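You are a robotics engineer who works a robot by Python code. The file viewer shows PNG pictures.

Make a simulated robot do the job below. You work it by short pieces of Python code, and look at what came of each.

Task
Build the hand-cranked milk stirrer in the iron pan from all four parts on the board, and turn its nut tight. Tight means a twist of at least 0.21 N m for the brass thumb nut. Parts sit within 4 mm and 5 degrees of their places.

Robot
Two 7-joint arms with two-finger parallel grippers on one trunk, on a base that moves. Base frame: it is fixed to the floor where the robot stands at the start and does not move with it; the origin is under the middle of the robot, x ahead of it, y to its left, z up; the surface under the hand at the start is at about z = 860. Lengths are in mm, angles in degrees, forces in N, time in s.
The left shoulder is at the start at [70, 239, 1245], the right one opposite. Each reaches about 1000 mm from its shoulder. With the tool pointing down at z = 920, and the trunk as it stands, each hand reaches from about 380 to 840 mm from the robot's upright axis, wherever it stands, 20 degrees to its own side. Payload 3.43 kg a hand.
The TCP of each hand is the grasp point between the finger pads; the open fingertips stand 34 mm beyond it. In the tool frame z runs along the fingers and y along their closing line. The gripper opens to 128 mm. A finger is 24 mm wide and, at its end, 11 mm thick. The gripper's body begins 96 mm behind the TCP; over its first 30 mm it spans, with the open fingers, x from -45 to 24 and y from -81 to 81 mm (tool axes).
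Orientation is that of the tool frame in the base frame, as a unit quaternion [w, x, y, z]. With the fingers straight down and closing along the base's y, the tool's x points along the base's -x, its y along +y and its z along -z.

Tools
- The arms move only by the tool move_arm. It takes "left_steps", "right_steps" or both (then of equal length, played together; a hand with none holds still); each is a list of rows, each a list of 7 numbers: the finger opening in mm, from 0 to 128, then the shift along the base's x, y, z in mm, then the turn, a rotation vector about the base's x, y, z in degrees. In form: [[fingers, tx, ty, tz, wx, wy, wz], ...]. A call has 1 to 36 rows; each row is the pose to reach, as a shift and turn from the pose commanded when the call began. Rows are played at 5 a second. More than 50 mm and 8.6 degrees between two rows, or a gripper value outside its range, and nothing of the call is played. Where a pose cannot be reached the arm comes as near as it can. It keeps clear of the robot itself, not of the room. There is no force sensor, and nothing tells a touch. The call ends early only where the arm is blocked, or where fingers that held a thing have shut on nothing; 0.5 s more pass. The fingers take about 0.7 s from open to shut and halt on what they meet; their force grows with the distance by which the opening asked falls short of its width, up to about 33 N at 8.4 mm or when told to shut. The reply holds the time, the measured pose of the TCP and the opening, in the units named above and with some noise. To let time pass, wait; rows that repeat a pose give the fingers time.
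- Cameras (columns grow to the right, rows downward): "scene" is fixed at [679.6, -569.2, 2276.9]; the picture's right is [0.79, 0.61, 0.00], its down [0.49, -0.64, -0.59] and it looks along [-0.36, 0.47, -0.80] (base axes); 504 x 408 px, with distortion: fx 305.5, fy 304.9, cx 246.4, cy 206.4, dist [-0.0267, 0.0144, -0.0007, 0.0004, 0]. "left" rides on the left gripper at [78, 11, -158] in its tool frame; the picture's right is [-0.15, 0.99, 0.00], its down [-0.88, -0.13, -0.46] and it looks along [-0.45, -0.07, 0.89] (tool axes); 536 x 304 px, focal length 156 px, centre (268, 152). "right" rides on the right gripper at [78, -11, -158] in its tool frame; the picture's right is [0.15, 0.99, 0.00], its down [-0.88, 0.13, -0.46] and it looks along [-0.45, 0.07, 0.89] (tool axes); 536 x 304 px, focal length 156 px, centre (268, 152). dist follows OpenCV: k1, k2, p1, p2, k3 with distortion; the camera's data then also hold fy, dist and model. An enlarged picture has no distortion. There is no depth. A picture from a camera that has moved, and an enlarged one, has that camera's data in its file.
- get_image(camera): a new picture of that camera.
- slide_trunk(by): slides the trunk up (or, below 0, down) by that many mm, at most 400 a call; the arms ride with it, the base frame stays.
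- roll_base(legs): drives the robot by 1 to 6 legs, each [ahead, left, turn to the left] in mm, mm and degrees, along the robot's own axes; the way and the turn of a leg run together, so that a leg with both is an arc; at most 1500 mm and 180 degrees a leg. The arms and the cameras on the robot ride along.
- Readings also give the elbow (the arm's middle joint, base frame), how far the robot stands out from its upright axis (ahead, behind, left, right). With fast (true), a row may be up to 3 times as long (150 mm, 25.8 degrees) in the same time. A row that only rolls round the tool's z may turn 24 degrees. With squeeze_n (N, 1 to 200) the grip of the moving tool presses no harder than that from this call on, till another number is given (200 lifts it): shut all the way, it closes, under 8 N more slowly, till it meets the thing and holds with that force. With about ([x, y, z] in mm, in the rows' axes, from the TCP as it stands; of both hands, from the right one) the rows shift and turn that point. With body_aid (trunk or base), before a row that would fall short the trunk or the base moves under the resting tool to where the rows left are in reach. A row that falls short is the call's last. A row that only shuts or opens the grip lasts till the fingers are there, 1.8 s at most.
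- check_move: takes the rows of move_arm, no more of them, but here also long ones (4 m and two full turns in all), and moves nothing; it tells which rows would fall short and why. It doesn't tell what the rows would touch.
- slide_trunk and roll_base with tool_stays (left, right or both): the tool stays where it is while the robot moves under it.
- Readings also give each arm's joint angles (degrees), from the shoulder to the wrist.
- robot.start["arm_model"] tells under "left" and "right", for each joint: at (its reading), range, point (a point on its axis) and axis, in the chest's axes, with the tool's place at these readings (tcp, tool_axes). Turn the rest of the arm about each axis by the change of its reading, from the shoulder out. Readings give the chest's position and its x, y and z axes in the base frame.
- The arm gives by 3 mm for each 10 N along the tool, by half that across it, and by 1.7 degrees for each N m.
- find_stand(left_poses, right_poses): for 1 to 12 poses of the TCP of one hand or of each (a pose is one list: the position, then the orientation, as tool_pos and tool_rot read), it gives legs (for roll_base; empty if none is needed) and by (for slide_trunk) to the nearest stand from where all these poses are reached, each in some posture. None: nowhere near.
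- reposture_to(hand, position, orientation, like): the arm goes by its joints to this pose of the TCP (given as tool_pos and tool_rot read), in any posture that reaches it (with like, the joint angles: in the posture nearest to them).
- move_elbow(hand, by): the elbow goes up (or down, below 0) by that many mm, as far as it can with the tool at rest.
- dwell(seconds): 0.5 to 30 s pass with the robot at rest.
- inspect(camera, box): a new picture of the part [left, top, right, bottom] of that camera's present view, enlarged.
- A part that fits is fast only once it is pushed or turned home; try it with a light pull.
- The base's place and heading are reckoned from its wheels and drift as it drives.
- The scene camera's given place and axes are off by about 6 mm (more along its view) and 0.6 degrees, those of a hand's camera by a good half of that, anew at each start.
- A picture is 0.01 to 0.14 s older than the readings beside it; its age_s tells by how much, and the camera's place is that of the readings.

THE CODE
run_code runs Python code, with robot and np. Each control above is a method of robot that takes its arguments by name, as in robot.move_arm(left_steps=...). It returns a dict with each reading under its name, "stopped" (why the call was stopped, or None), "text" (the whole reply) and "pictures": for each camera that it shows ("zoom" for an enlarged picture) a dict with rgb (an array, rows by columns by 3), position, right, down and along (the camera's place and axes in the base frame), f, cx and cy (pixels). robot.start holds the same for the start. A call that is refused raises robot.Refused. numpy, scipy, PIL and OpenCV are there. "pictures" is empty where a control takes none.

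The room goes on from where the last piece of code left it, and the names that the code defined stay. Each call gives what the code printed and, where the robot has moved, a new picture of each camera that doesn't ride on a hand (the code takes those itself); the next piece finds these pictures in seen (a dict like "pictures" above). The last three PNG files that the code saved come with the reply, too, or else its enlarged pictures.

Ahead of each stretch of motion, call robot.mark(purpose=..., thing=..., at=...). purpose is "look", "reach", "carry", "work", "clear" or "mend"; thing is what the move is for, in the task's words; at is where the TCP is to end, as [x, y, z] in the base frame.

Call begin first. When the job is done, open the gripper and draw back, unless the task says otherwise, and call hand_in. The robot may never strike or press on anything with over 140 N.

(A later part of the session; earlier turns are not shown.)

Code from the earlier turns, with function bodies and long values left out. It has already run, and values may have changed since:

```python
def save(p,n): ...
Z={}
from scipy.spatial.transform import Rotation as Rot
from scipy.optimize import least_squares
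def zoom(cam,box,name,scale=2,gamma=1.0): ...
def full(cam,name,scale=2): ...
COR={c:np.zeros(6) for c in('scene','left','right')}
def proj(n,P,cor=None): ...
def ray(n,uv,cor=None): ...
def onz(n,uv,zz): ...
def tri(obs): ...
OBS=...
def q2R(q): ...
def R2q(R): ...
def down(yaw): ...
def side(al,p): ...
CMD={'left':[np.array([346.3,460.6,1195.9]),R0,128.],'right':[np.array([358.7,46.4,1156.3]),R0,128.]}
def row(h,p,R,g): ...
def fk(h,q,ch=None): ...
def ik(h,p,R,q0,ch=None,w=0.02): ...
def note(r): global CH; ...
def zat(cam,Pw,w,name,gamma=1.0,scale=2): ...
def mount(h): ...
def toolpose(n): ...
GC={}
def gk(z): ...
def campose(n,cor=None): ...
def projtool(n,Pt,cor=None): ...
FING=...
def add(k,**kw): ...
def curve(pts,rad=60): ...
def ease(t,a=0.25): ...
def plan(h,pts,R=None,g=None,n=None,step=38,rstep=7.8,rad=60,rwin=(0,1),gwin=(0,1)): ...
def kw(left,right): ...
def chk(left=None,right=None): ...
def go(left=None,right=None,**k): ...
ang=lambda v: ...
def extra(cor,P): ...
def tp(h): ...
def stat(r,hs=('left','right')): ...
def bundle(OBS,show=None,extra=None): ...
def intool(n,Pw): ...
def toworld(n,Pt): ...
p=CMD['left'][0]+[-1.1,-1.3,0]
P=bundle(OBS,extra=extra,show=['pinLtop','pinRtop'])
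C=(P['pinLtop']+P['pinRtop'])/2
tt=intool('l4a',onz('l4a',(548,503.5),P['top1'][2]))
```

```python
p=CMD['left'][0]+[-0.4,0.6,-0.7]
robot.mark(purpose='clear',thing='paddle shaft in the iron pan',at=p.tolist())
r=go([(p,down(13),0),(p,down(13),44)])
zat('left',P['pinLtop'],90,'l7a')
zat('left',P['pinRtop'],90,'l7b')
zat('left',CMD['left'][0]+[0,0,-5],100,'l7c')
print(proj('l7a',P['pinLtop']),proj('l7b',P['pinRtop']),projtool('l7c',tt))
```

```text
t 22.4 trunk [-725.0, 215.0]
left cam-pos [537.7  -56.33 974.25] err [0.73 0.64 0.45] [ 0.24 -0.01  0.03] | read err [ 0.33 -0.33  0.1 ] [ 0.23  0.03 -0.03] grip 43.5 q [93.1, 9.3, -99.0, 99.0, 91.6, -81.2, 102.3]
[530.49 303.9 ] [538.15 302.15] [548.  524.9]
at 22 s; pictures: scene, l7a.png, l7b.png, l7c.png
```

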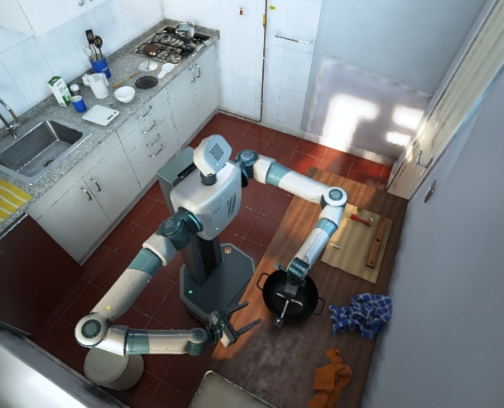

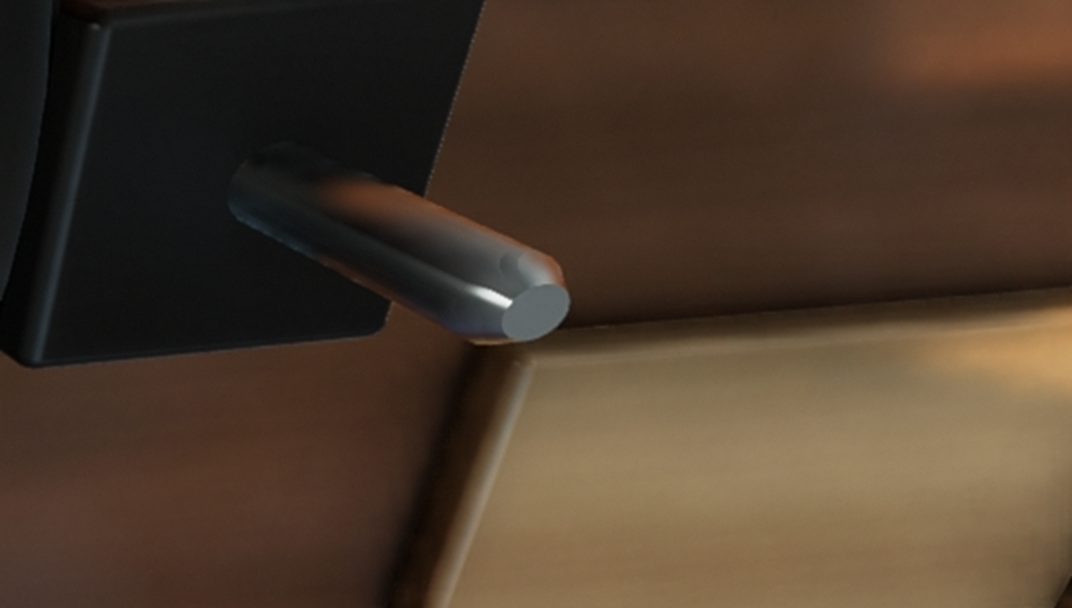

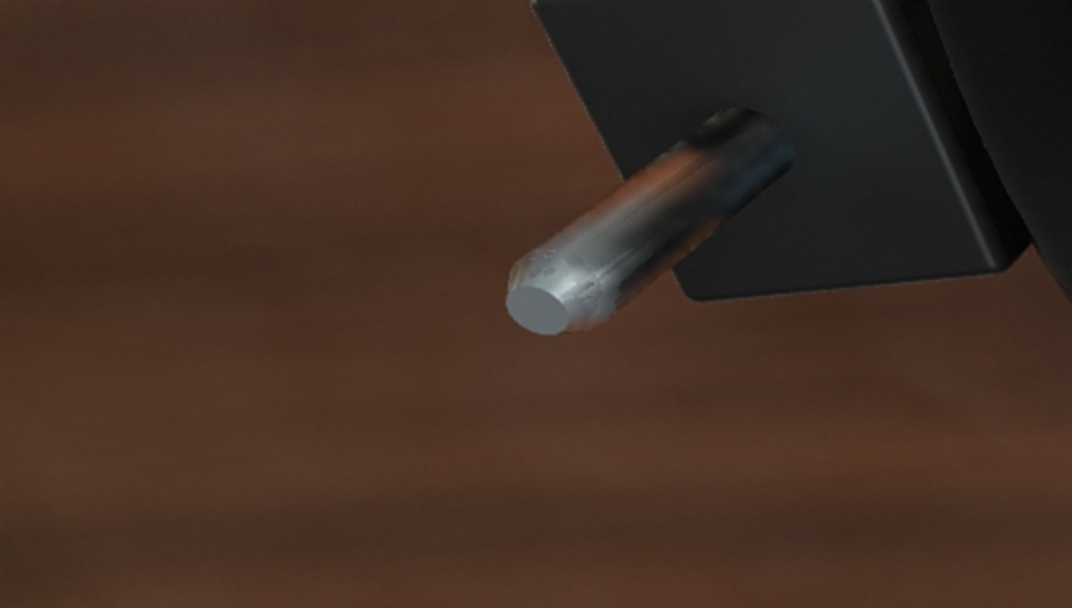

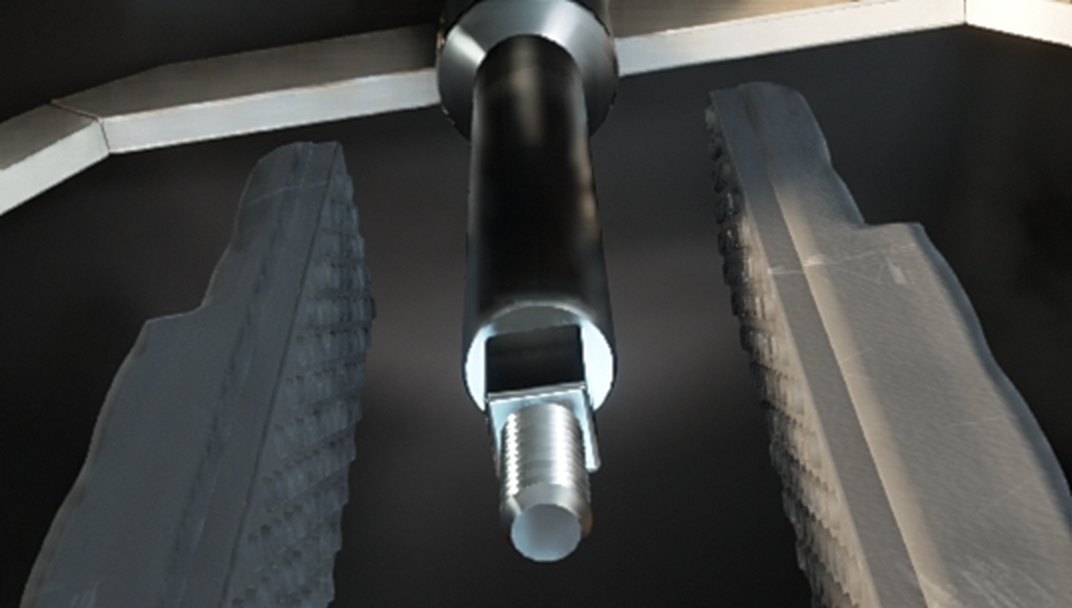

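```python
zat('right',[538,-56,985],90,'r7a')
zat('right',[538,-56,920],170,'r7b',gamma=0.6)
zoom('scene',[325,198,400,275],'s7')
print([proj('s7',P[k]) for k in('brL','brC','brR','nut','sq')])
```

```text
[array([727.43, 227.7 ]), array([666.94, 446.34]), array([600.67, 687.01]), array([472.5 , 116.43]), array([406.42, 192.13])]
at 22 s; pictures: r7a.png, r7b.png, s7.png
```

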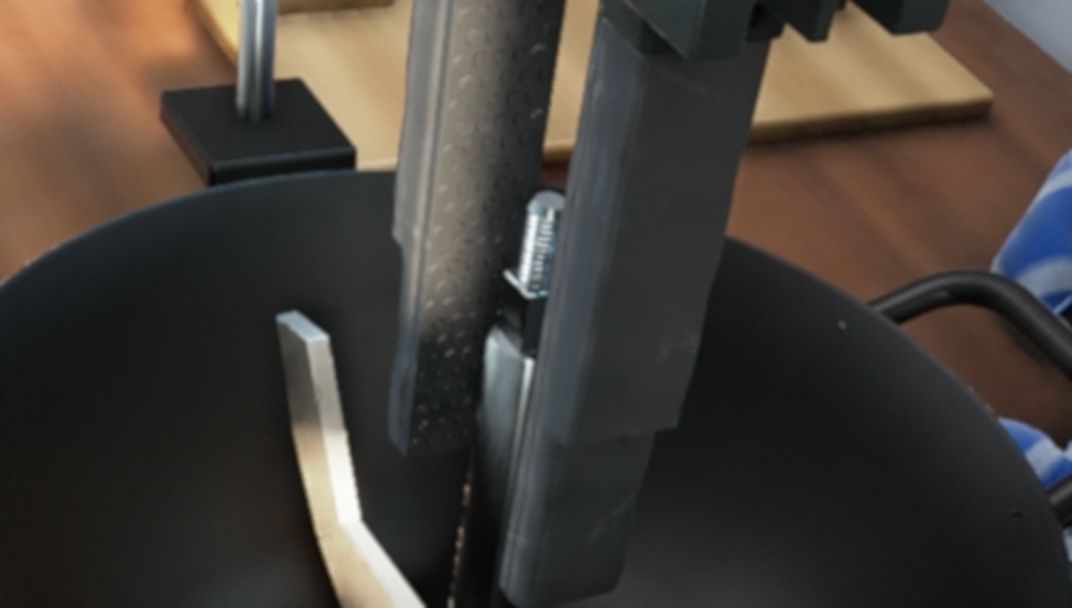

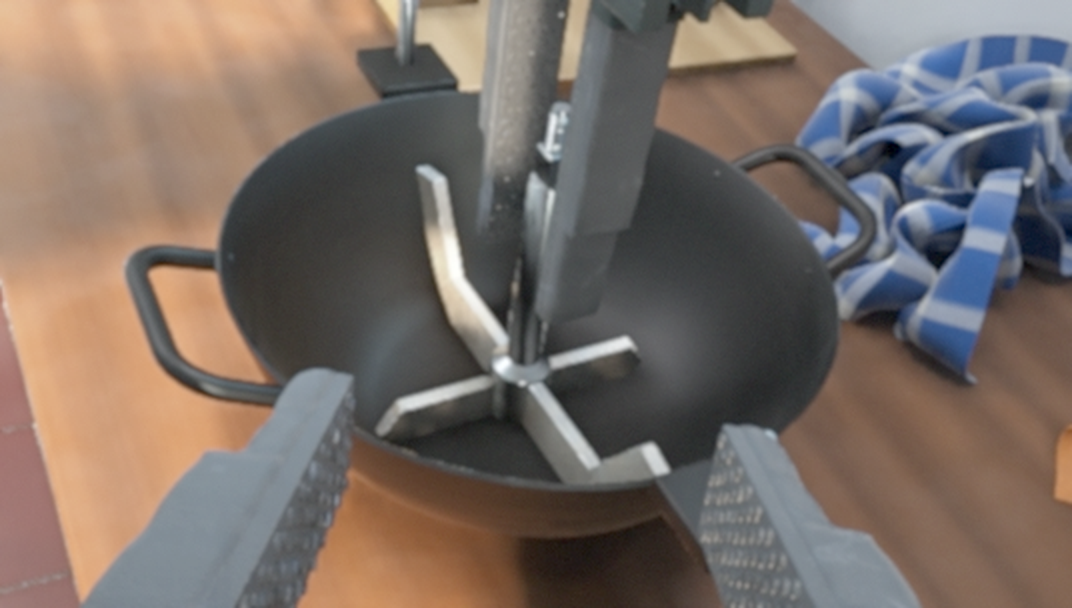

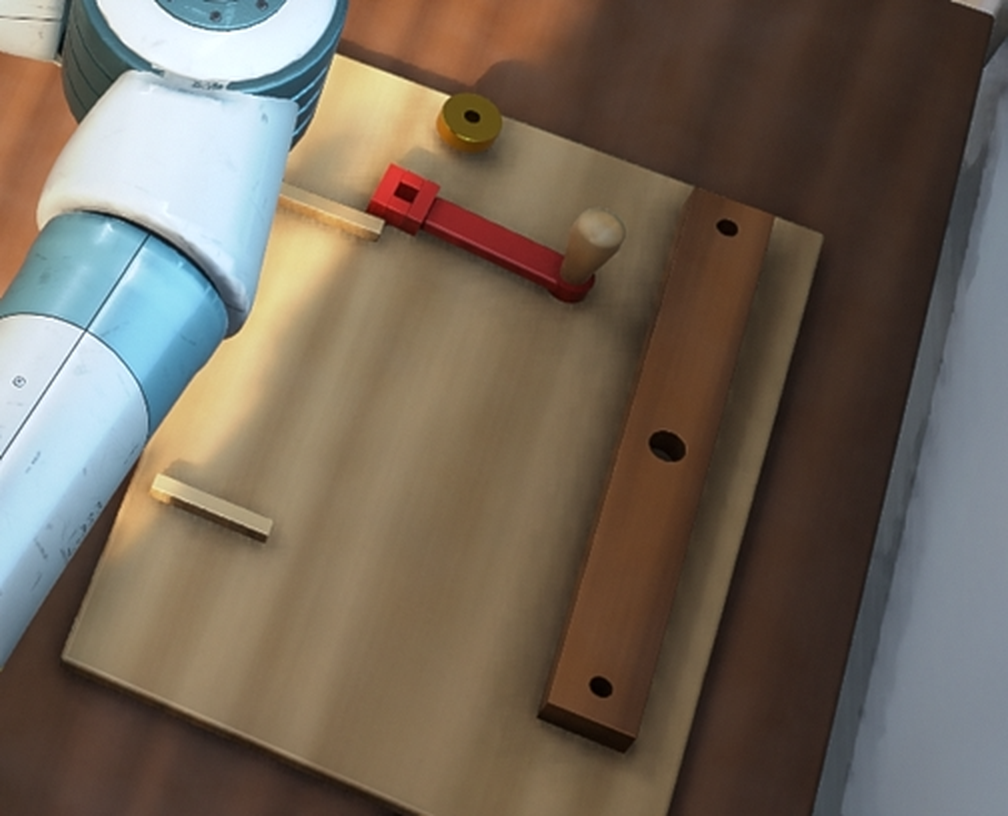

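```python
u=(P['brL']-P['brR']); u[2]=0; u/=np.linalg.norm(u); nrm=np.array([u[1],-u[0],0]); yb=ang(u)-180
for uv in [(820,816),(990,30)]: w=onz('s7',uv,859); print(w,(w-P['brC'])@nrm)
print('yaw',yb,ang(P['pinLtop']-P['pinRtop'])-180)
gb=P['brC']+22*u; gb[2]=868.7+2.5+34
p0=CMD['left'][0]
hov=gb+[0,0,62]
pl=plan('left',[[p0[0],p0[1],1085],[640,230,1075],hov+[-8,-20,60],hov],down(yb),75,rad=40,step=42,rwin=(.1,.9))
print(len(pl),[x[0].round().tolist() for x in pl]); chk(pl+[(gb,down(yb),70)])
```

```text
[883.06 363.54 859.  ] 112.61843277470241
[780.84 869.39 859.  ] 108.7223669385618
yaw -79.0081309083974 -78.89245457637573
24 [[537.0, -57.0, 977.0], [537.0, -57.0, 987.0], [537.0, -57.0, 1004.0], [537.0, -57.0, 1028.0], [537.0, -56.0, 1059.0], [546.0, -31.0, 1083.0], [560.0, 7.0, 1083.0], [574.0, 46.0, 1081.0], [588.0, 84.0, 1080.0], [601.0, 123.0, 1079.0], [615.0, 161.0, 1077.0], [629.0, 200.0, 1076.0], [643.0, 238.0, 1073.0], [656.0, 276.0, 1066.0], [670.0, 314.0, 1059.0], [683.0, 352.0, 1053.0], [697.0, 390.0, 1046.0], [710.0, 428.0, 1039.0], [722.0, 463.0, 1031.0], [731.0, 488.0, 1016.0], [736.0, 500.0, 996.0], [738.0, 506.0, 980.0], [739.0, 509.0, 970.0], [740.0, 510.0, 967.0]]
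every row is in reach
at 22 s; pictures: scene
```

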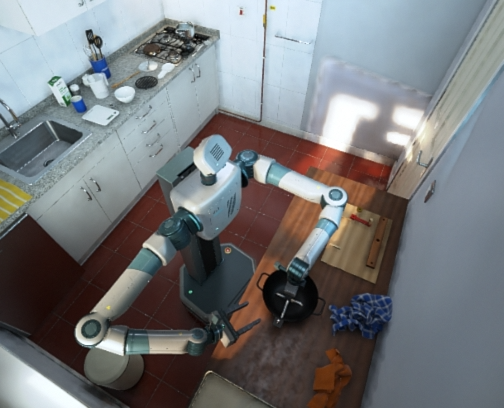

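```python
robot.mark(purpose='reach',thing='wooden bridge',at=gb.tolist())
r=go(pl)
full('left','l8')
zat('left',P['brC'],90,'l8a')
zat('left',P['brL'],90,'l8b')
print(proj('l8a',P['brC']),proj('l8b',P['brL']),proj('l8',P['brR']))
```

```text
t 27.6 trunk [-725.0, 215.0]
left cam-pos [740.52 509.34 969.1 ] err [ 0.59 -0.48  1.9 ] [-0.22  0.12  0.17] | read err [-0.42 -0.92  0.3 ] [-0.18  0.15  0.13] grip 75.6 q [87.8, 44.2, -92.5, 50.6, 91.5, -85.7, -72.6]
[536.18 303.11] [534.48 299.11] [562.02 410.99]
at 28 s; pictures: scene, l8.png, l8a.png, l8b.png
```

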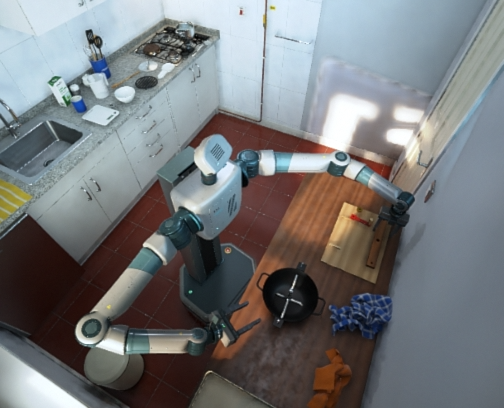

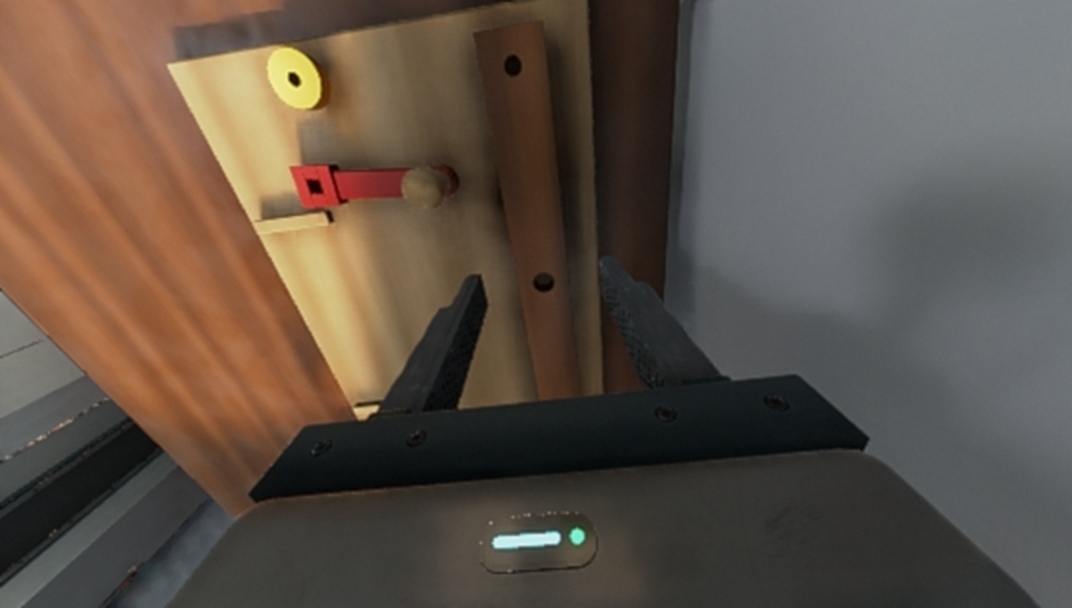

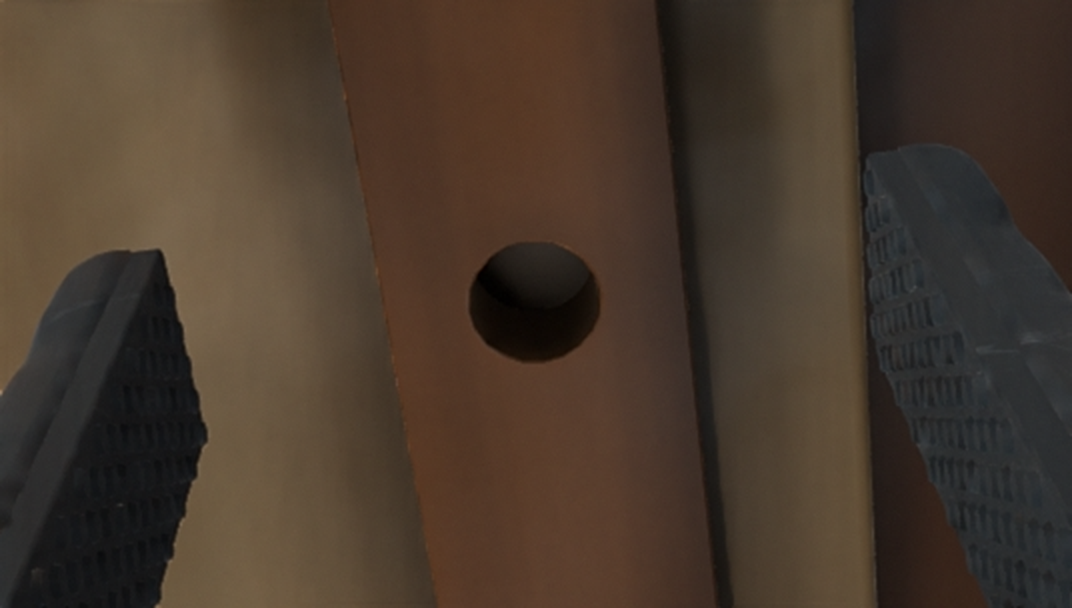

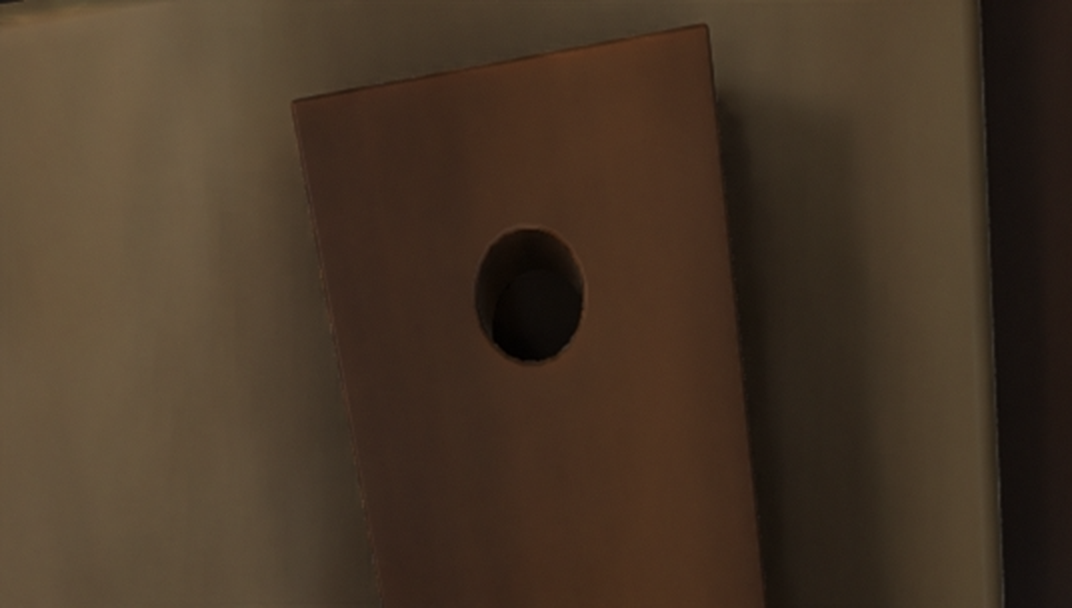

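```python
zat('right',[538,-56,1005],90,'r8a')
zoom('scene',[255,258,330,333],'s8')
zat('left',[610,570,886],150,'l8c')
print(proj('r8a',P['pinLtop']),proj('r8a',[538,-56,1008.7]),proj('s8',[538,-56,1008.7]))
```

```text
[246.96  62.06] [539.98 281.37] [495.88 325.91]
at 28 s; pictures: r8a.png, s8.png, l8c.png
```

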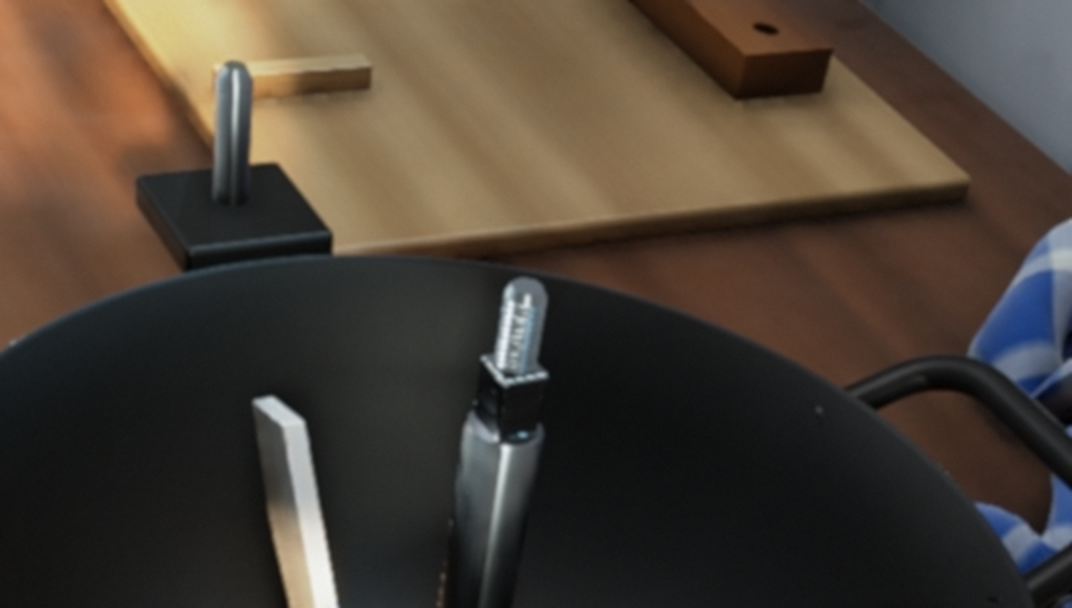

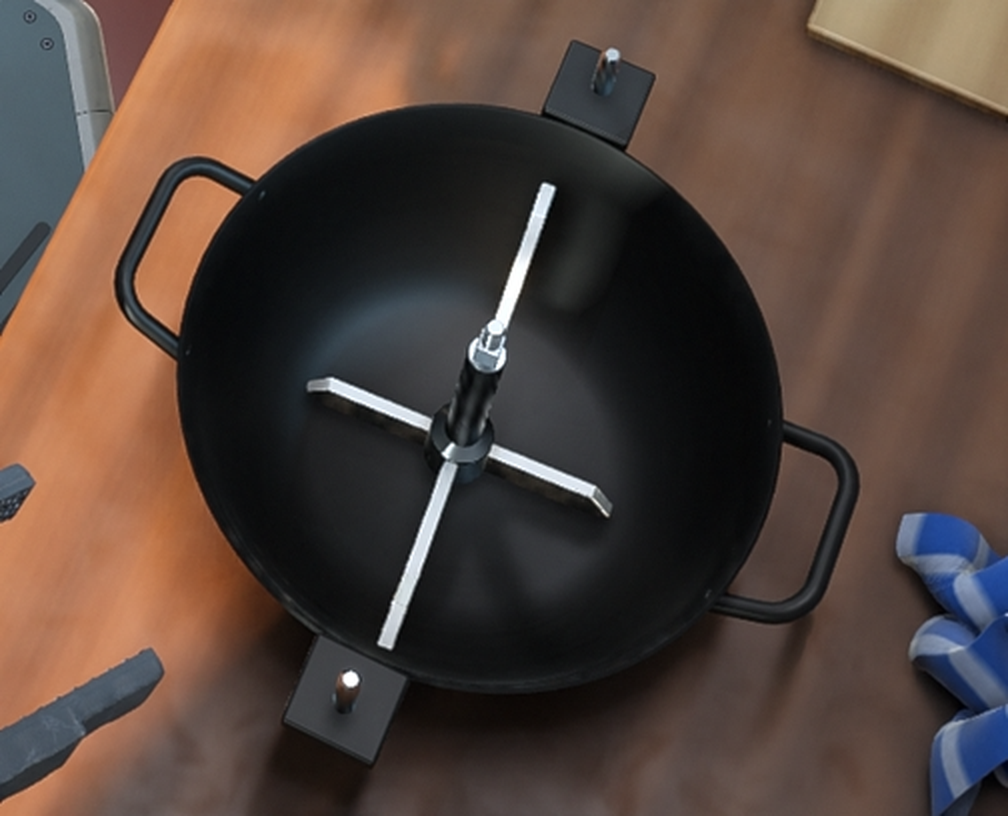

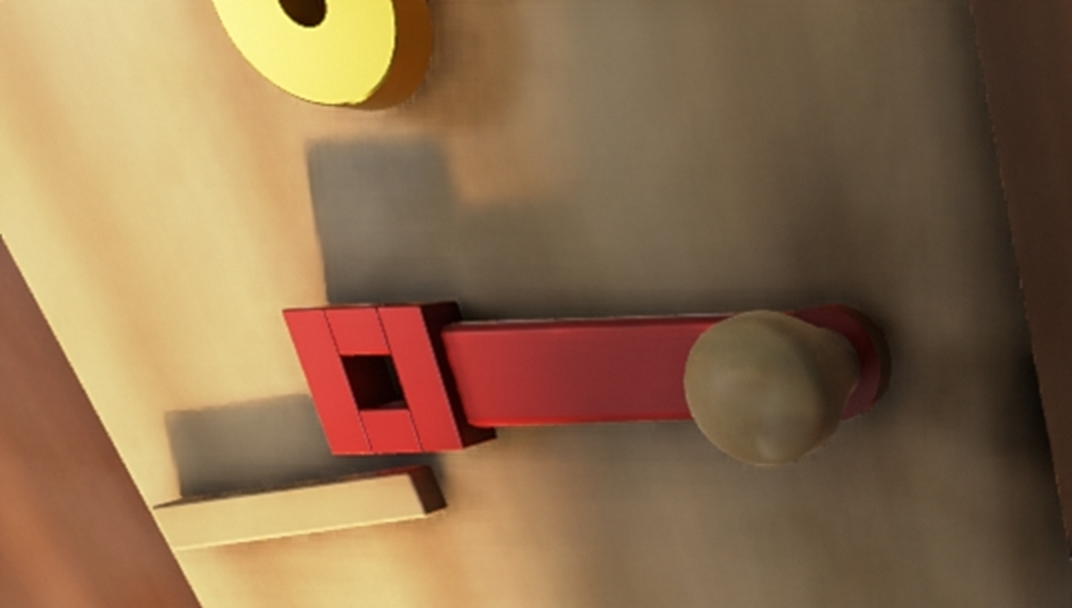

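```python
add('brC',l8a=(535,302)); add('brL',l8b=(529.5,295)); add('sq',l8c=(374,382)); add('hubA',l8c=(283,309)); add('hubB',l8c=(420,305)); add('nut',l8=(294,79))
add('pinLtop',l7a=(536,312.5),r8a=(234,67)); add('pinRtop',l7b=(537,310)); add('top2',l7c=(545.5,532.5),r8a=(526,287),s8=(496,326)); add('brR',r8a=(765,28.5))
P=bundle(OBS,extra=extra,show=['top2','nut','sq','pinLtop','pinRtop','brC','brL','brR','brc1b'])
C=(P['pinLtop']+P['pinRtop'])/2; print(C)
zb=P['brC'][2]
print('hole dia',np.linalg.norm(onz('l8a',(469,302),zb)-onz('l8a',(601,302),zb)),np.linalg.norm(onz('l8b',(475,295),zb)-onz('l8b',(584,295),zb)),'width',np.linalg.norm(onz('l8b',(292,102),zb)-onz('l8b',(707,25),zb)))
print('hub bottom', [ (zz,onz('l8c',(457,301),zz)) for zz in(867,869)],P['hubB'])
print('tool',toolpose('l8a')[0]-CMD['left'][0],intool('l8a',P['brC']),intool('l8a',P['brL']))
```

```text
cost 55.7 finger [11.37 34.41]
scene [ 2.75 -4.07 -2.74 -0.31  0.16  0.27] [2.1  2.43 2.18 0.09 0.08 0.07]
left [-3.17 -3.36  2.63 -0.    0.03 -0.32] [0.35 0.46 0.59 0.11 0.08 0.06]
right [-0.97 -0.03 10.9   0.38 -0.09  0.54] [0.4  0.44 0.82 0.08 0.09 0.08]
b2 [ 0.59 -0.12 -0.31 -0.05  0.03 -0.01] 
l7c [ 0.2  -0.68  0.21  0.04 -0.05 -0.02] 
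l5b [ 0.13 -0.54  0.55  0.05  0.03 -0.05] 
l6b [ 0.04 -0.74 -0.37  0.06  0.01 -0.01] 
l1a [-0.44 -0.42  0.11  0.1  -0.02  0.12] 
l3a [-0.17 -0.02 -0.29  0.02  0.04 -0.06] 
l2b [-0.21 -0.02 -0.42  0.03  0.03  0.01] 
l8b [ 0.17  0.09  0.26 -0.02 -0.01  0.05] 
c2 [ 0.39  0.23  0.24 -0.04 -0.04  0.  ] 
r8a [ 1.37 -0.3   0.    0.07  0.15  0.03] 
r5b [ 1.06 -0.43 -0.1   0.    0.04  0.09] 
r2a [ 0.09  0.18 -0.33  0.08  0.18 -0.04] 
nut [579.89 617.51 885.7 ] +- [0.53 0.65 0.88] {'a2': [1.0, 0.5], 'b2': [0.8, 0.7], 'c2': [-0.8, 0.0], 'l1d': [-0.4, -0.5], 'l2c': [0.3, -0.3], 'r2a': [-0.4, 0.1], 'l3c': [0.2, 0.0], 'l8': [0.3, 0.4]}
sq [573.23 553.42 882.69] +- [0.48 0.51 0.82] {'a2': [-1.1, 2.0], 'b2': [0.5, 0.5], 'c2': [-0.1, 0.1], 'l1d': [0.5, -0.5], 'l2c': [1.5, 0.4], 'l3c': [-1.3, 0.2], 'r5b': [-0.4, -0.0], 'l8c': [0.1, -0.1]}
pinLtop [509.68  87.21 983.68] +- [0.34 0.38 0.57] {'b1': [0.1, 0.8], 'b3': [0.1, -0.7], 'c1': [1.4, -1.0], 'l1c': [-0.1, 0.2], 'l5a': [-0.1, -0.1], 'r5b': [0.7, -0.5], 'r2a': [-0.5, 0.2], 'l6a': [0.0, -0.1], 'l7a': [-0.1, -0.0], 'r8a': [0.3, 0.1]}
pinRtop [ 565.83 -198.64  983.4 ] +- [0.49 0.53 0.62] {'b1': [0.2, -0.5], 'b3': [-0.4, 1.1], 'l5b': [0.1, 0.0], 'l6b': [-0.0, -0.1], 'l7b': [-0.1, 0.0]}
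brC [744.07 488.23 886.41] +- [0.5  0.47 0.79] {'a3': [-0.1, -0.0], 'a1': [0.6, -0.9], 'l1e': [0.1, 0.2], 'l2b': [-0.8, 0.4], 'r2a': [-0.4, 0.0], 'l8a': [-0.2, -0.1]}
brR [771.9  345.29 886.46] +- [0.5  0.42 0.78] {'a3': [0.1, 0.5], 'a1': [0.2, -0.5], 'l1e': [-0.3, 0.3], 'l1a': [-0.1, 0.4], 'r2a': [-1.1, 0.5], 'r5b': [-0.1, 0.5], 'r8a': [-0.4, -0.1]}
brc1b [755.3  323.2  868.86] +- [0.54 0.45 0.88] {'a1': [-0.7, 0.2], 'l1e': [0.3, 0.5]}
brL [716.26 631.21 886.47] +- [0.57 0.57 0.82] {'l2d': [0.2, -0.4], 'a3': [0.5, -0.3], 'a2': [-0.8, 0.2], 'l8b': [0.3, 0.0]}
top2 [ 537.79  -56.47 1008.91] +- [0.43 0.43 0.61] {'l7c': [0.1, 1.3], 'r8a': [0.4, -0.1], 's8': [-0.7, 0.4]}
[537.75 -55.71 983.54]
hole dia 18.237425941492813 11.185099131854017 width 41.36006192850654
hub bottom [(867, array([584.6 , 568.18, 867.  ])), (869, array([585.76, 568.36, 869.  ]))] [586.   568.42 882.49]
tool [ 0.76 -0.74  1.74] [-20.8   -0.48  82.62] [124.86  -0.18  81.99]
at 28 s; pictures: none, as the robot has not moved
```

```python
gb=gb+[-0.3,0,0.3]
robot.mark(purpose='reach',thing='wooden bridge',at=gb.tolist())
r=go(plan('left',[gb],g=60,step=20))
full('left','l9')
zat('left',P['brC'],90,'l9a')
zat('left',P['brL'],90,'l9b')
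print(proj('l9a',P['brC']),proj('l9b',P['brL']))
```

```text
t 29.3 trunk [-725.0, 215.0]
left cam-pos [740.28 508.61 905.95] err [ 0.66 -1.21  0.45] [-0.2   0.31  0.15] | read err [ 0.48  0.68 -0.5 ] [-0.27  0.22  0.04] grip 61.5 q [82.8, 42.7, -93.5, 47.5, 91.9, -80.2, -74.1]
[537.72 304.69] [536.19 192.54]
at 29 s; pictures: scene, l9.png, l9a.png, l9b.png
```

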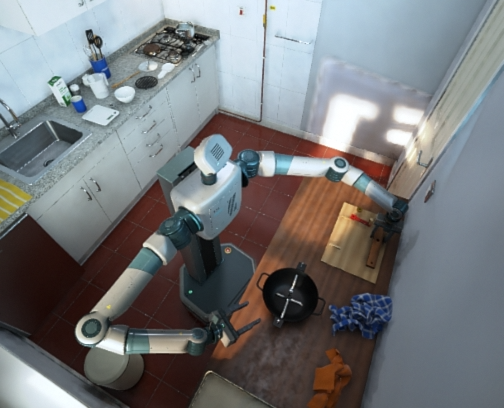

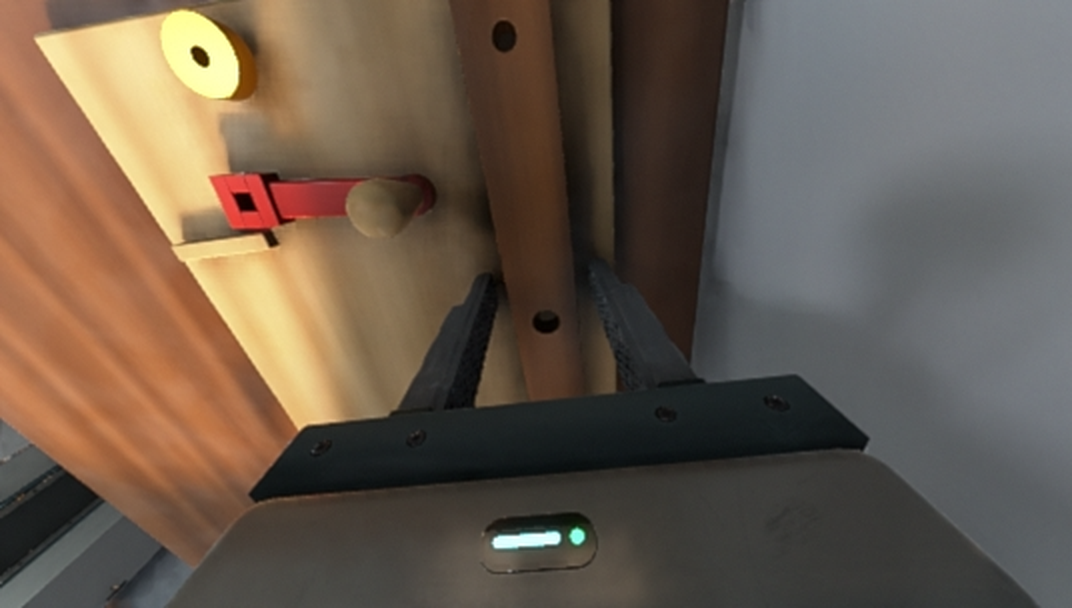

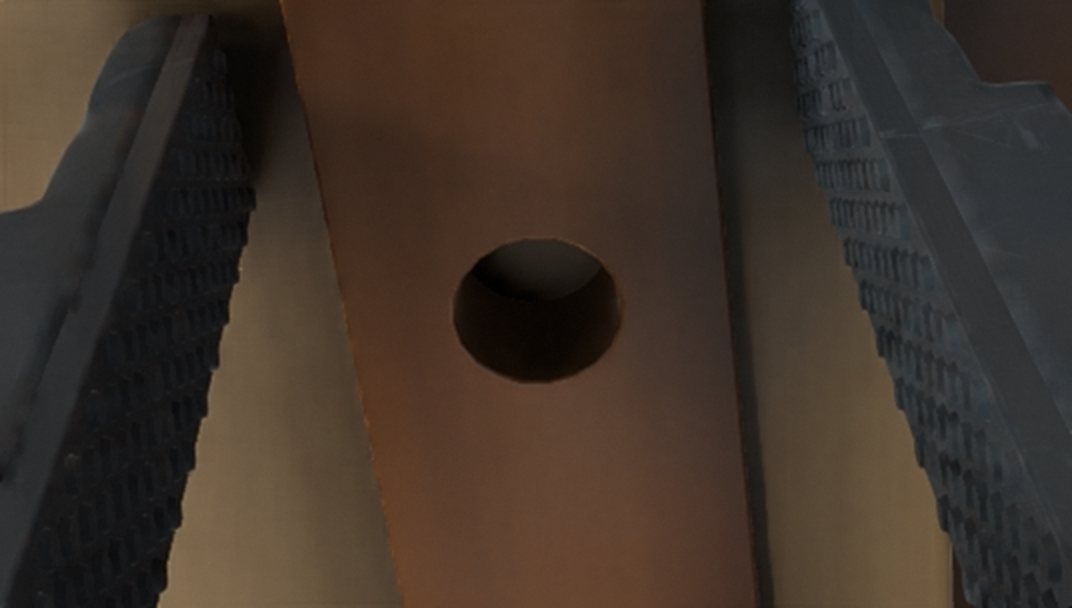

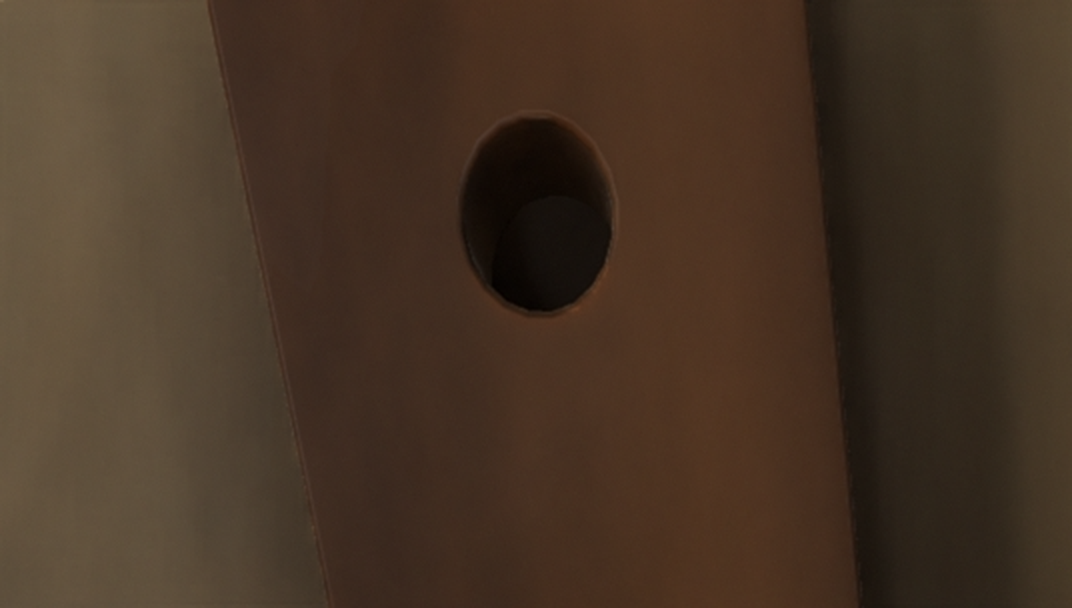

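```python
zat('left',P['nut'],110,'l9c')
zat('left',[612,556,886],150,'l9d')
zat('right',[590,590,880],90,'r9')
robot.mark(purpose='reach',thing='wooden bridge',at=gb.tolist())
r=go([(gb,down(yb),0)])
```

```text
t 30.4 trunk [-725.0, 215.0]
left cam-pos [739.53 508.28 905.63] err [-0.1  -1.54  0.13] [-0.03  0.15  0.23] | read err [ 0.18  0.58 -0.7 ] [-0.18  0.15  0.04] grip 41.5 q [82.7, 42.9, -93.5, 47.9, 91.8, -80.1, -73.9]
at 30 s; pictures: scene, l9c.png, l9d.png, r9.png
```

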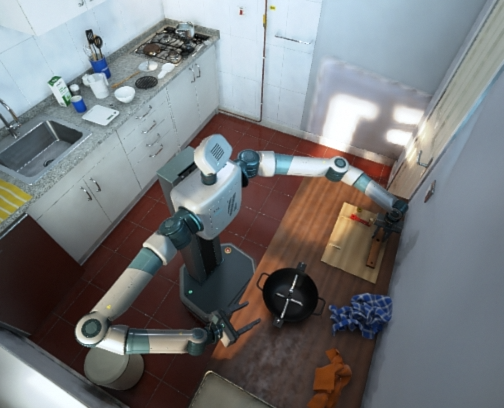

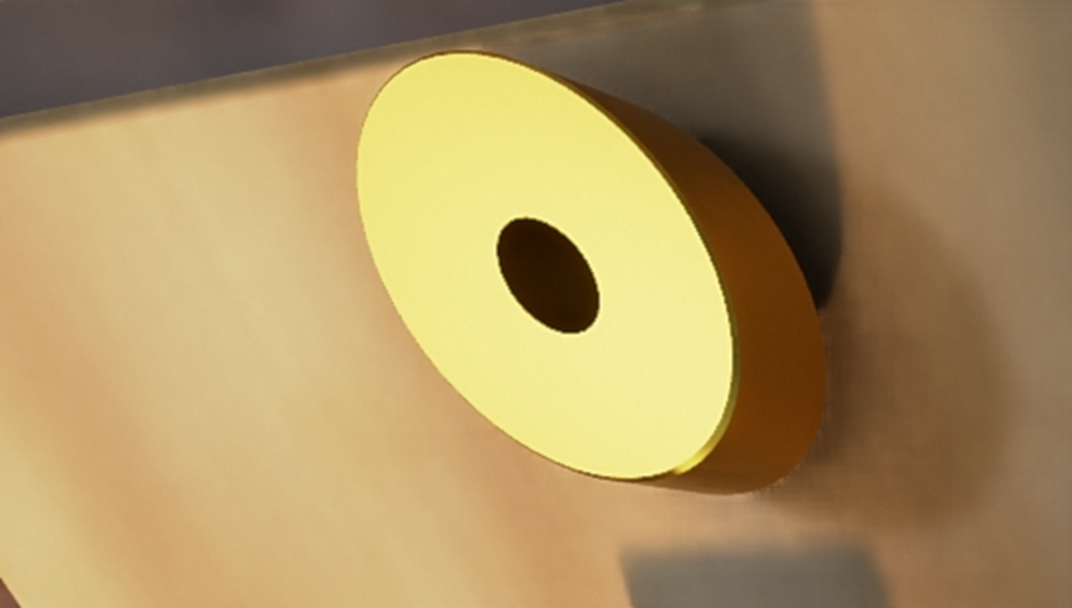

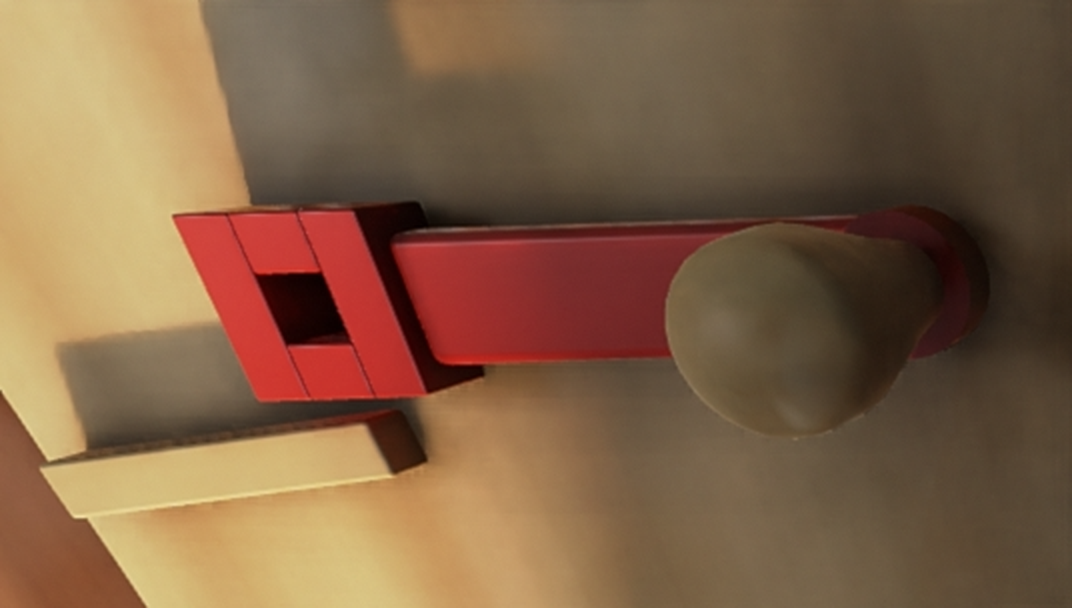

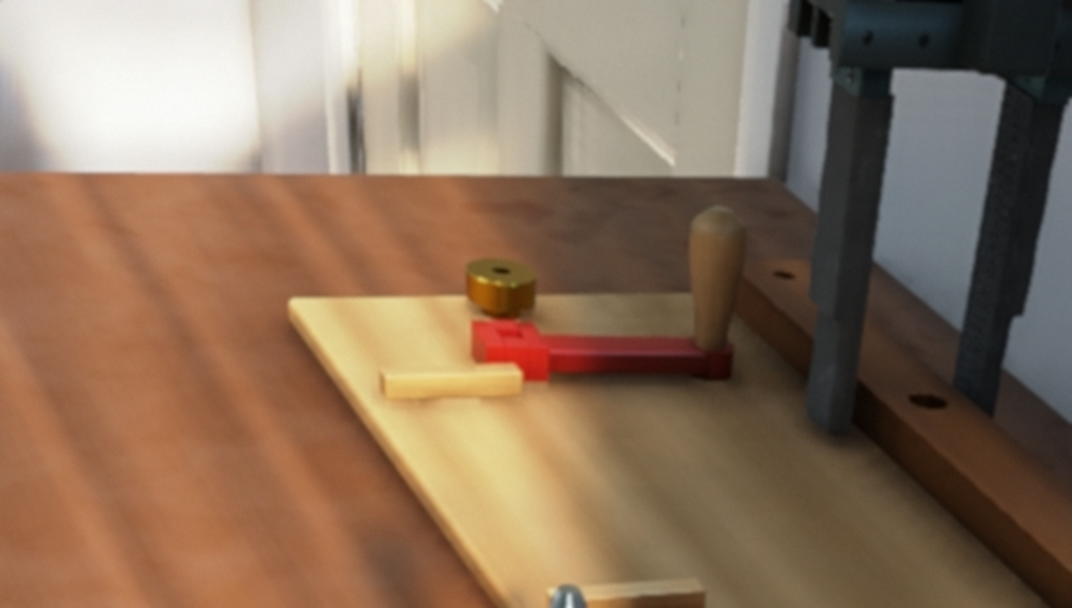

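```python
BOXC=[228,134,318,185]; BOXL=[207,0,297,51]
zoom('left',BOXC,'l10a',gamma=.7); zoom('left',BOXL,'l10b',gamma=.7)
```

```text
at 30 s; pictures: l10a.png, l10b.png
```

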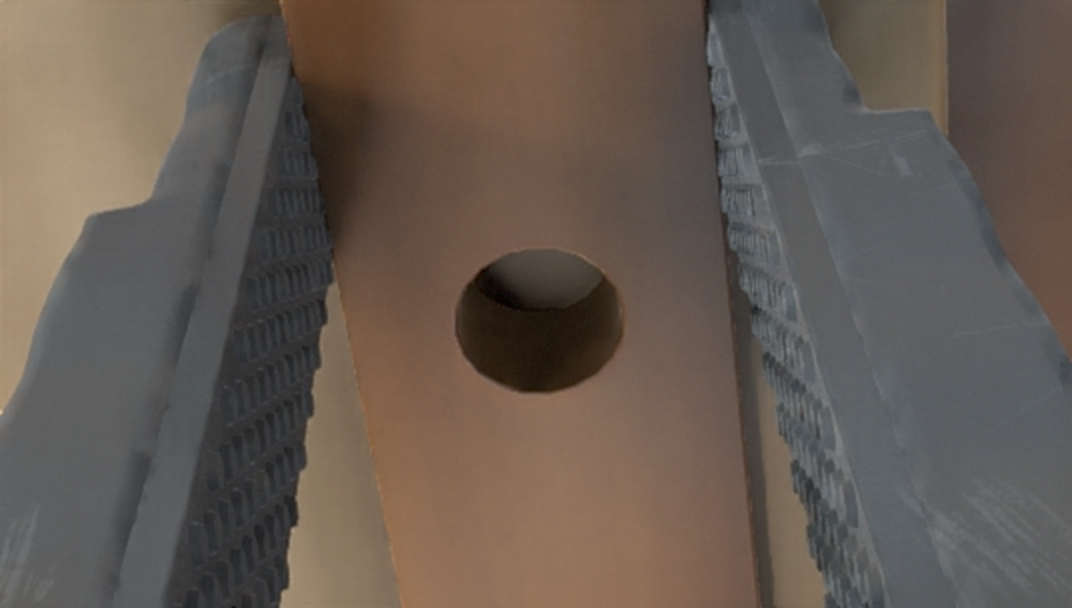

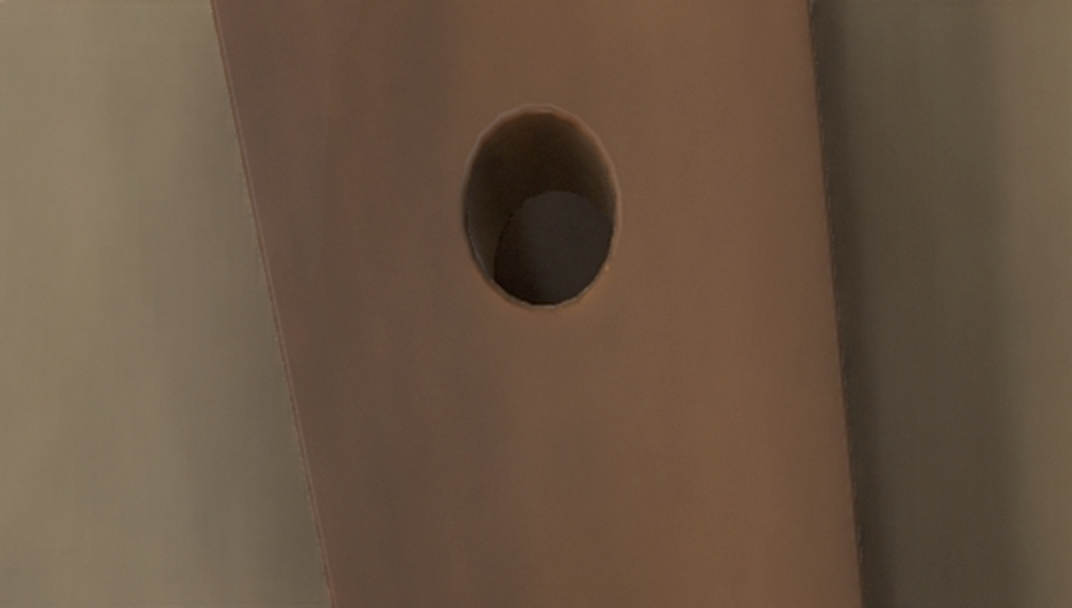

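```python
add('brC',l9a=(538,310)); add('brL',l9b=(539,214.5)); add('nut',l9c=(548.5,275.5)); add('sq',l9d=(304,310)); add('hubA',l9d=(172,215)); add('hubB',l9d=(355,209))
P=bundle(OBS,extra=extra,show=['top2','nut','sq','brC','brL','brR','hubA','hubB'])
def raytool(n,uv):
    z=Z[n+'.png']; t,M=mount(z['cam']); c=COR[z['cam']]; s=z['scale']
    d=M@Rot.from_rotvec(np.radians(c[3:])).as_matrix()@np.array([(uv[0]/s-z['cx'])/z['f'],(uv[1]/s-z['cy'])/z['f'],1]); return t+M@c[:3],d/np.linalg.norm(d)
def ontool(n,uv,zz): o,d=raytool(n,uv); return o+d*(zz-o[2])/d[2]
print(intool('l9a',P['brC']),intool('l9a',P['brL']))
hC=ontool('l10a',(540,321),intool('l9a',P['brC'])[2]); hL=ontool('l10b',(541.5,207),intool('l9a',P['brL'])[2]); print(hC,hL,np.linalg.norm(hC-hL))
C=(P['pinLtop']+P['pinRtop'])/2
yp=ang(P['pinLtop']-P['pinRtop'])-ang(down(0).apply(hL-hC)); yp=(yp+180)%360-180; print(yp)
aim=np.r_[(C[:2]+P['top2'][:2])/2,0]
ph=aim-down(yp).apply(hC)-[0.5,0.5,0]; ph[2]=1018+17.5+hC[2]; print(ph)
p0=CMD['left'][0]
pl=plan('left',[p0+[-3,-5,110],[665,300,1075],[ph[0]+8,ph[1]+25,1080],ph],down(yp),rad=60,step=38)
print(len(pl),[x[0].round().tolist() for x in pl]); chk(pl)
```

```text
cost 58.9 finger [11.37 34.49]
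scene [ 2.4  -4.12 -2.3  -0.32  0.17  0.27] [1.99 2.4  2.09 0.09 0.08 0.07]
left [-3.26 -3.43  2.66 -0.01  0.05 -0.31] [0.32 0.44 0.6  0.1  0.07 0.06]
right [-1.03 -0.06 11.03  0.38 -0.09  0.56] [0.39 0.43 0.82 0.08 0.09 0.08]
b2 [ 0.51 -0.1  -0.17 -0.05  0.01 -0.01] 
l7c [ 0.14 -0.69  0.21  0.05 -0.05 -0.02] 
l5b [ 0.09 -0.57  0.56  0.05  0.02 -0.05] 
l6b [-0.01 -0.76 -0.37  0.06  0.   -0.01] 
l1a [-0.52 -0.4   0.23  0.11 -0.04  0.12] 
l3a [-0.31 -0.04 -0.25  0.02  0.02 -0.06] 
l2b [-0.32 -0.02 -0.33  0.05  0.01  0.01] 
l8b [ 0.31  0.25  0.42 -0.03 -0.03  0.02] 
l9b [-0.26 -0.5  -0.83  0.01  0.04  0.06] 
c2 [ 0.38  0.23  0.26 -0.04 -0.05 -0.  ] 
r8a [ 1.3  -0.22  0.04  0.07  0.14  0.04] 
r5b [ 1.   -0.42 -0.1  -0.01  0.04  0.09] 
r2a [ 0.07  0.2  -0.34  0.07  0.17 -0.04] 
nut [579.91 617.25 885.66] +- [0.47 0.5  0.77] {'a2': [0.9, 0.4], 'b2': [0.7, 0.7], 'c2': [-0.7, 0.0], 'l1d': [-0.3, -0.5], 'l2c': [0.4, -0.3], 'r2a': [-0.5, 0.0], 'l3c': [0.2, -0.0], 'l8': [0.3, 0.4], 'l9c': [0.1, 0.1]}
sq [573.27 553.14 882.63] +- [0.43 0.45 0.76] {'a2': [-1.1, 2.0], 'b2': [0.4, 0.5], 'c2': [-0.1, 0.1], 'l1d': [0.3, -0.4], 'l2c': [1.1, 0.6], 'l3c': [-1.6, 0.3], 'r5b': [-0.4, -0.0], 'l8c': [0.2, 0.1], 'l9d': [-0.6, -0.6]}
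hubA [558.52 565.9  882.21] +- [0.44 0.46 0.77] {'a2': [-2.1, -1.1], 'b2': [-0.9, -0.0], 'c2': [1.4, -1.2], 'l1d': [0.6, 1.8], 'l2c': [0.0, 0.0], 'l3c': [0.3, -0.2], 'l8c': [-0.4, 0.6], 'l9d': [1.2, 0.0]}
hubB [586.05 568.19 882.34] +- [0.44 0.45 0.76] {'a2': [1.4, 0.3], 'b2': [-0.1, -0.7], 'c2': [-0.6, 1.0], 'l1d': [-0.3, 0.2], 'l2c': [-1.5, -0.2], 'l3c': [0.7, -0.2], 'l8c': [-0.3, -0.2], 'l9d': [-0.8, -0.3]}
brC [744.03 488.03 886.26] +- [0.43 0.41 0.74] {'a3': [-0.2, 0.0], 'a1': [0.6, -0.9], 'l1e': [0.2, 0.0], 'l2b': [-0.7, 0.3], 'r2a': [-0.4, 0.1], 'l8a': [-0.6, -0.4], 'l9a': [0.5, 0.4]}
brR [771.84 345.09 886.34] +- [0.44 0.38 0.74] {'a3': [0.1, 0.5], 'a1': [0.2, -0.5], 'l1e': [-0.3, 0.2], 'l1a': [-0.1, 0.3], 'r2a': [-1.1, 0.5], 'r5b': [-0.1, 0.5], 'r8a': [-0.4, -0.1]}
brL [716.3  631.   886.33] +- [0.49 0.49 0.77] {'l2d': [0.2, -0.3], 'a3': [0.6, -0.3], 'a2': [-0.8, 0.2], 'l8b': [0.7, -0.0], 'l9b': [-0.3, 0.0]}
top2 [ 537.63  -56.6  1008.82] +- [0.42 0.43 0.6 ] {'l7c': [0.2, 0.0], 'r8a': [0.2, -0.0], 's8': [-0.9, 0.4]}
[-21.72  -0.19  20.24] [123.91   0.14  19.83]
[-21.6   -0.    20.24] [124.3    0.43  19.83] 145.89582001832048
-78.72918849579176
[ 532.94  -35.52 1055.74]
25 [[740.0, 510.0, 908.0], [739.0, 509.0, 917.0], [739.0, 509.0, 932.0], [738.0, 508.0, 952.0], [737.0, 504.0, 978.0], [732.0, 490.0, 1006.0], [722.0, 462.0, 1027.0], [710.0, 429.0, 1037.0], [699.0, 396.0, 1047.0], [687.0, 363.0, 1057.0], [675.0, 329.0, 1066.0], [663.0, 295.0, 1072.0], [650.0, 261.0, 1075.0], [636.0, 227.0, 1076.0], [622.0, 194.0, 1077.0], [609.0, 160.0, 1077.0], [595.0, 126.0, 1078.0], [582.0, 92.0, 1078.0], [568.0, 58.0, 1079.0], [556.0, 28.0, 1079.0], [547.0, 4.0, 1076.0], [540.0, -15.0, 1070.0], [536.0, -27.0, 1063.0], [534.0, -33.0, 1058.0], [533.0, -36.0, 1056.0]]
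every row is in reach
at 30 s; pictures: scene
```

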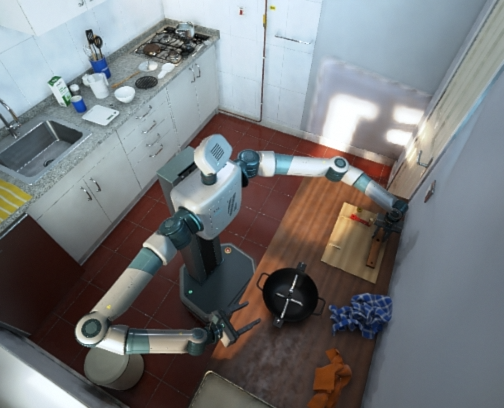

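```python
robot.mark(purpose='carry',thing='wooden bridge onto the shaft and the pan pins',at=[float(ph[0]),float(ph[1]),989.5])
r=go(pl)
zoom('left',BOXC,'l11a',gamma=.7); zoom('left',BOXL,'l11b',gamma=.7)
zat('right',[545,-100,1005],150,'r11',gamma=.8)
print(proj('l11a',P['top2']),proj('l11b',P['pinLtop']))
```

```text
t 35.9 trunk [-725.0, 215.0]
left cam-pos [ 533.92  -35.1  1055.66] err [ 0.97  0.42 -0.08] [ 0.09  0.16 -0.1 ] | read err [1.26 1.12 0.66] [ 0.07  0.09 -0.15] grip 41.5 q [97.1, 12.9, -91.0, 102.0, 96.8, -89.1, 10.1]
[530.72 212.68] [585.7  372.63]
at 36 s; pictures: scene, l11a.png, l11b.png, r11.png
```

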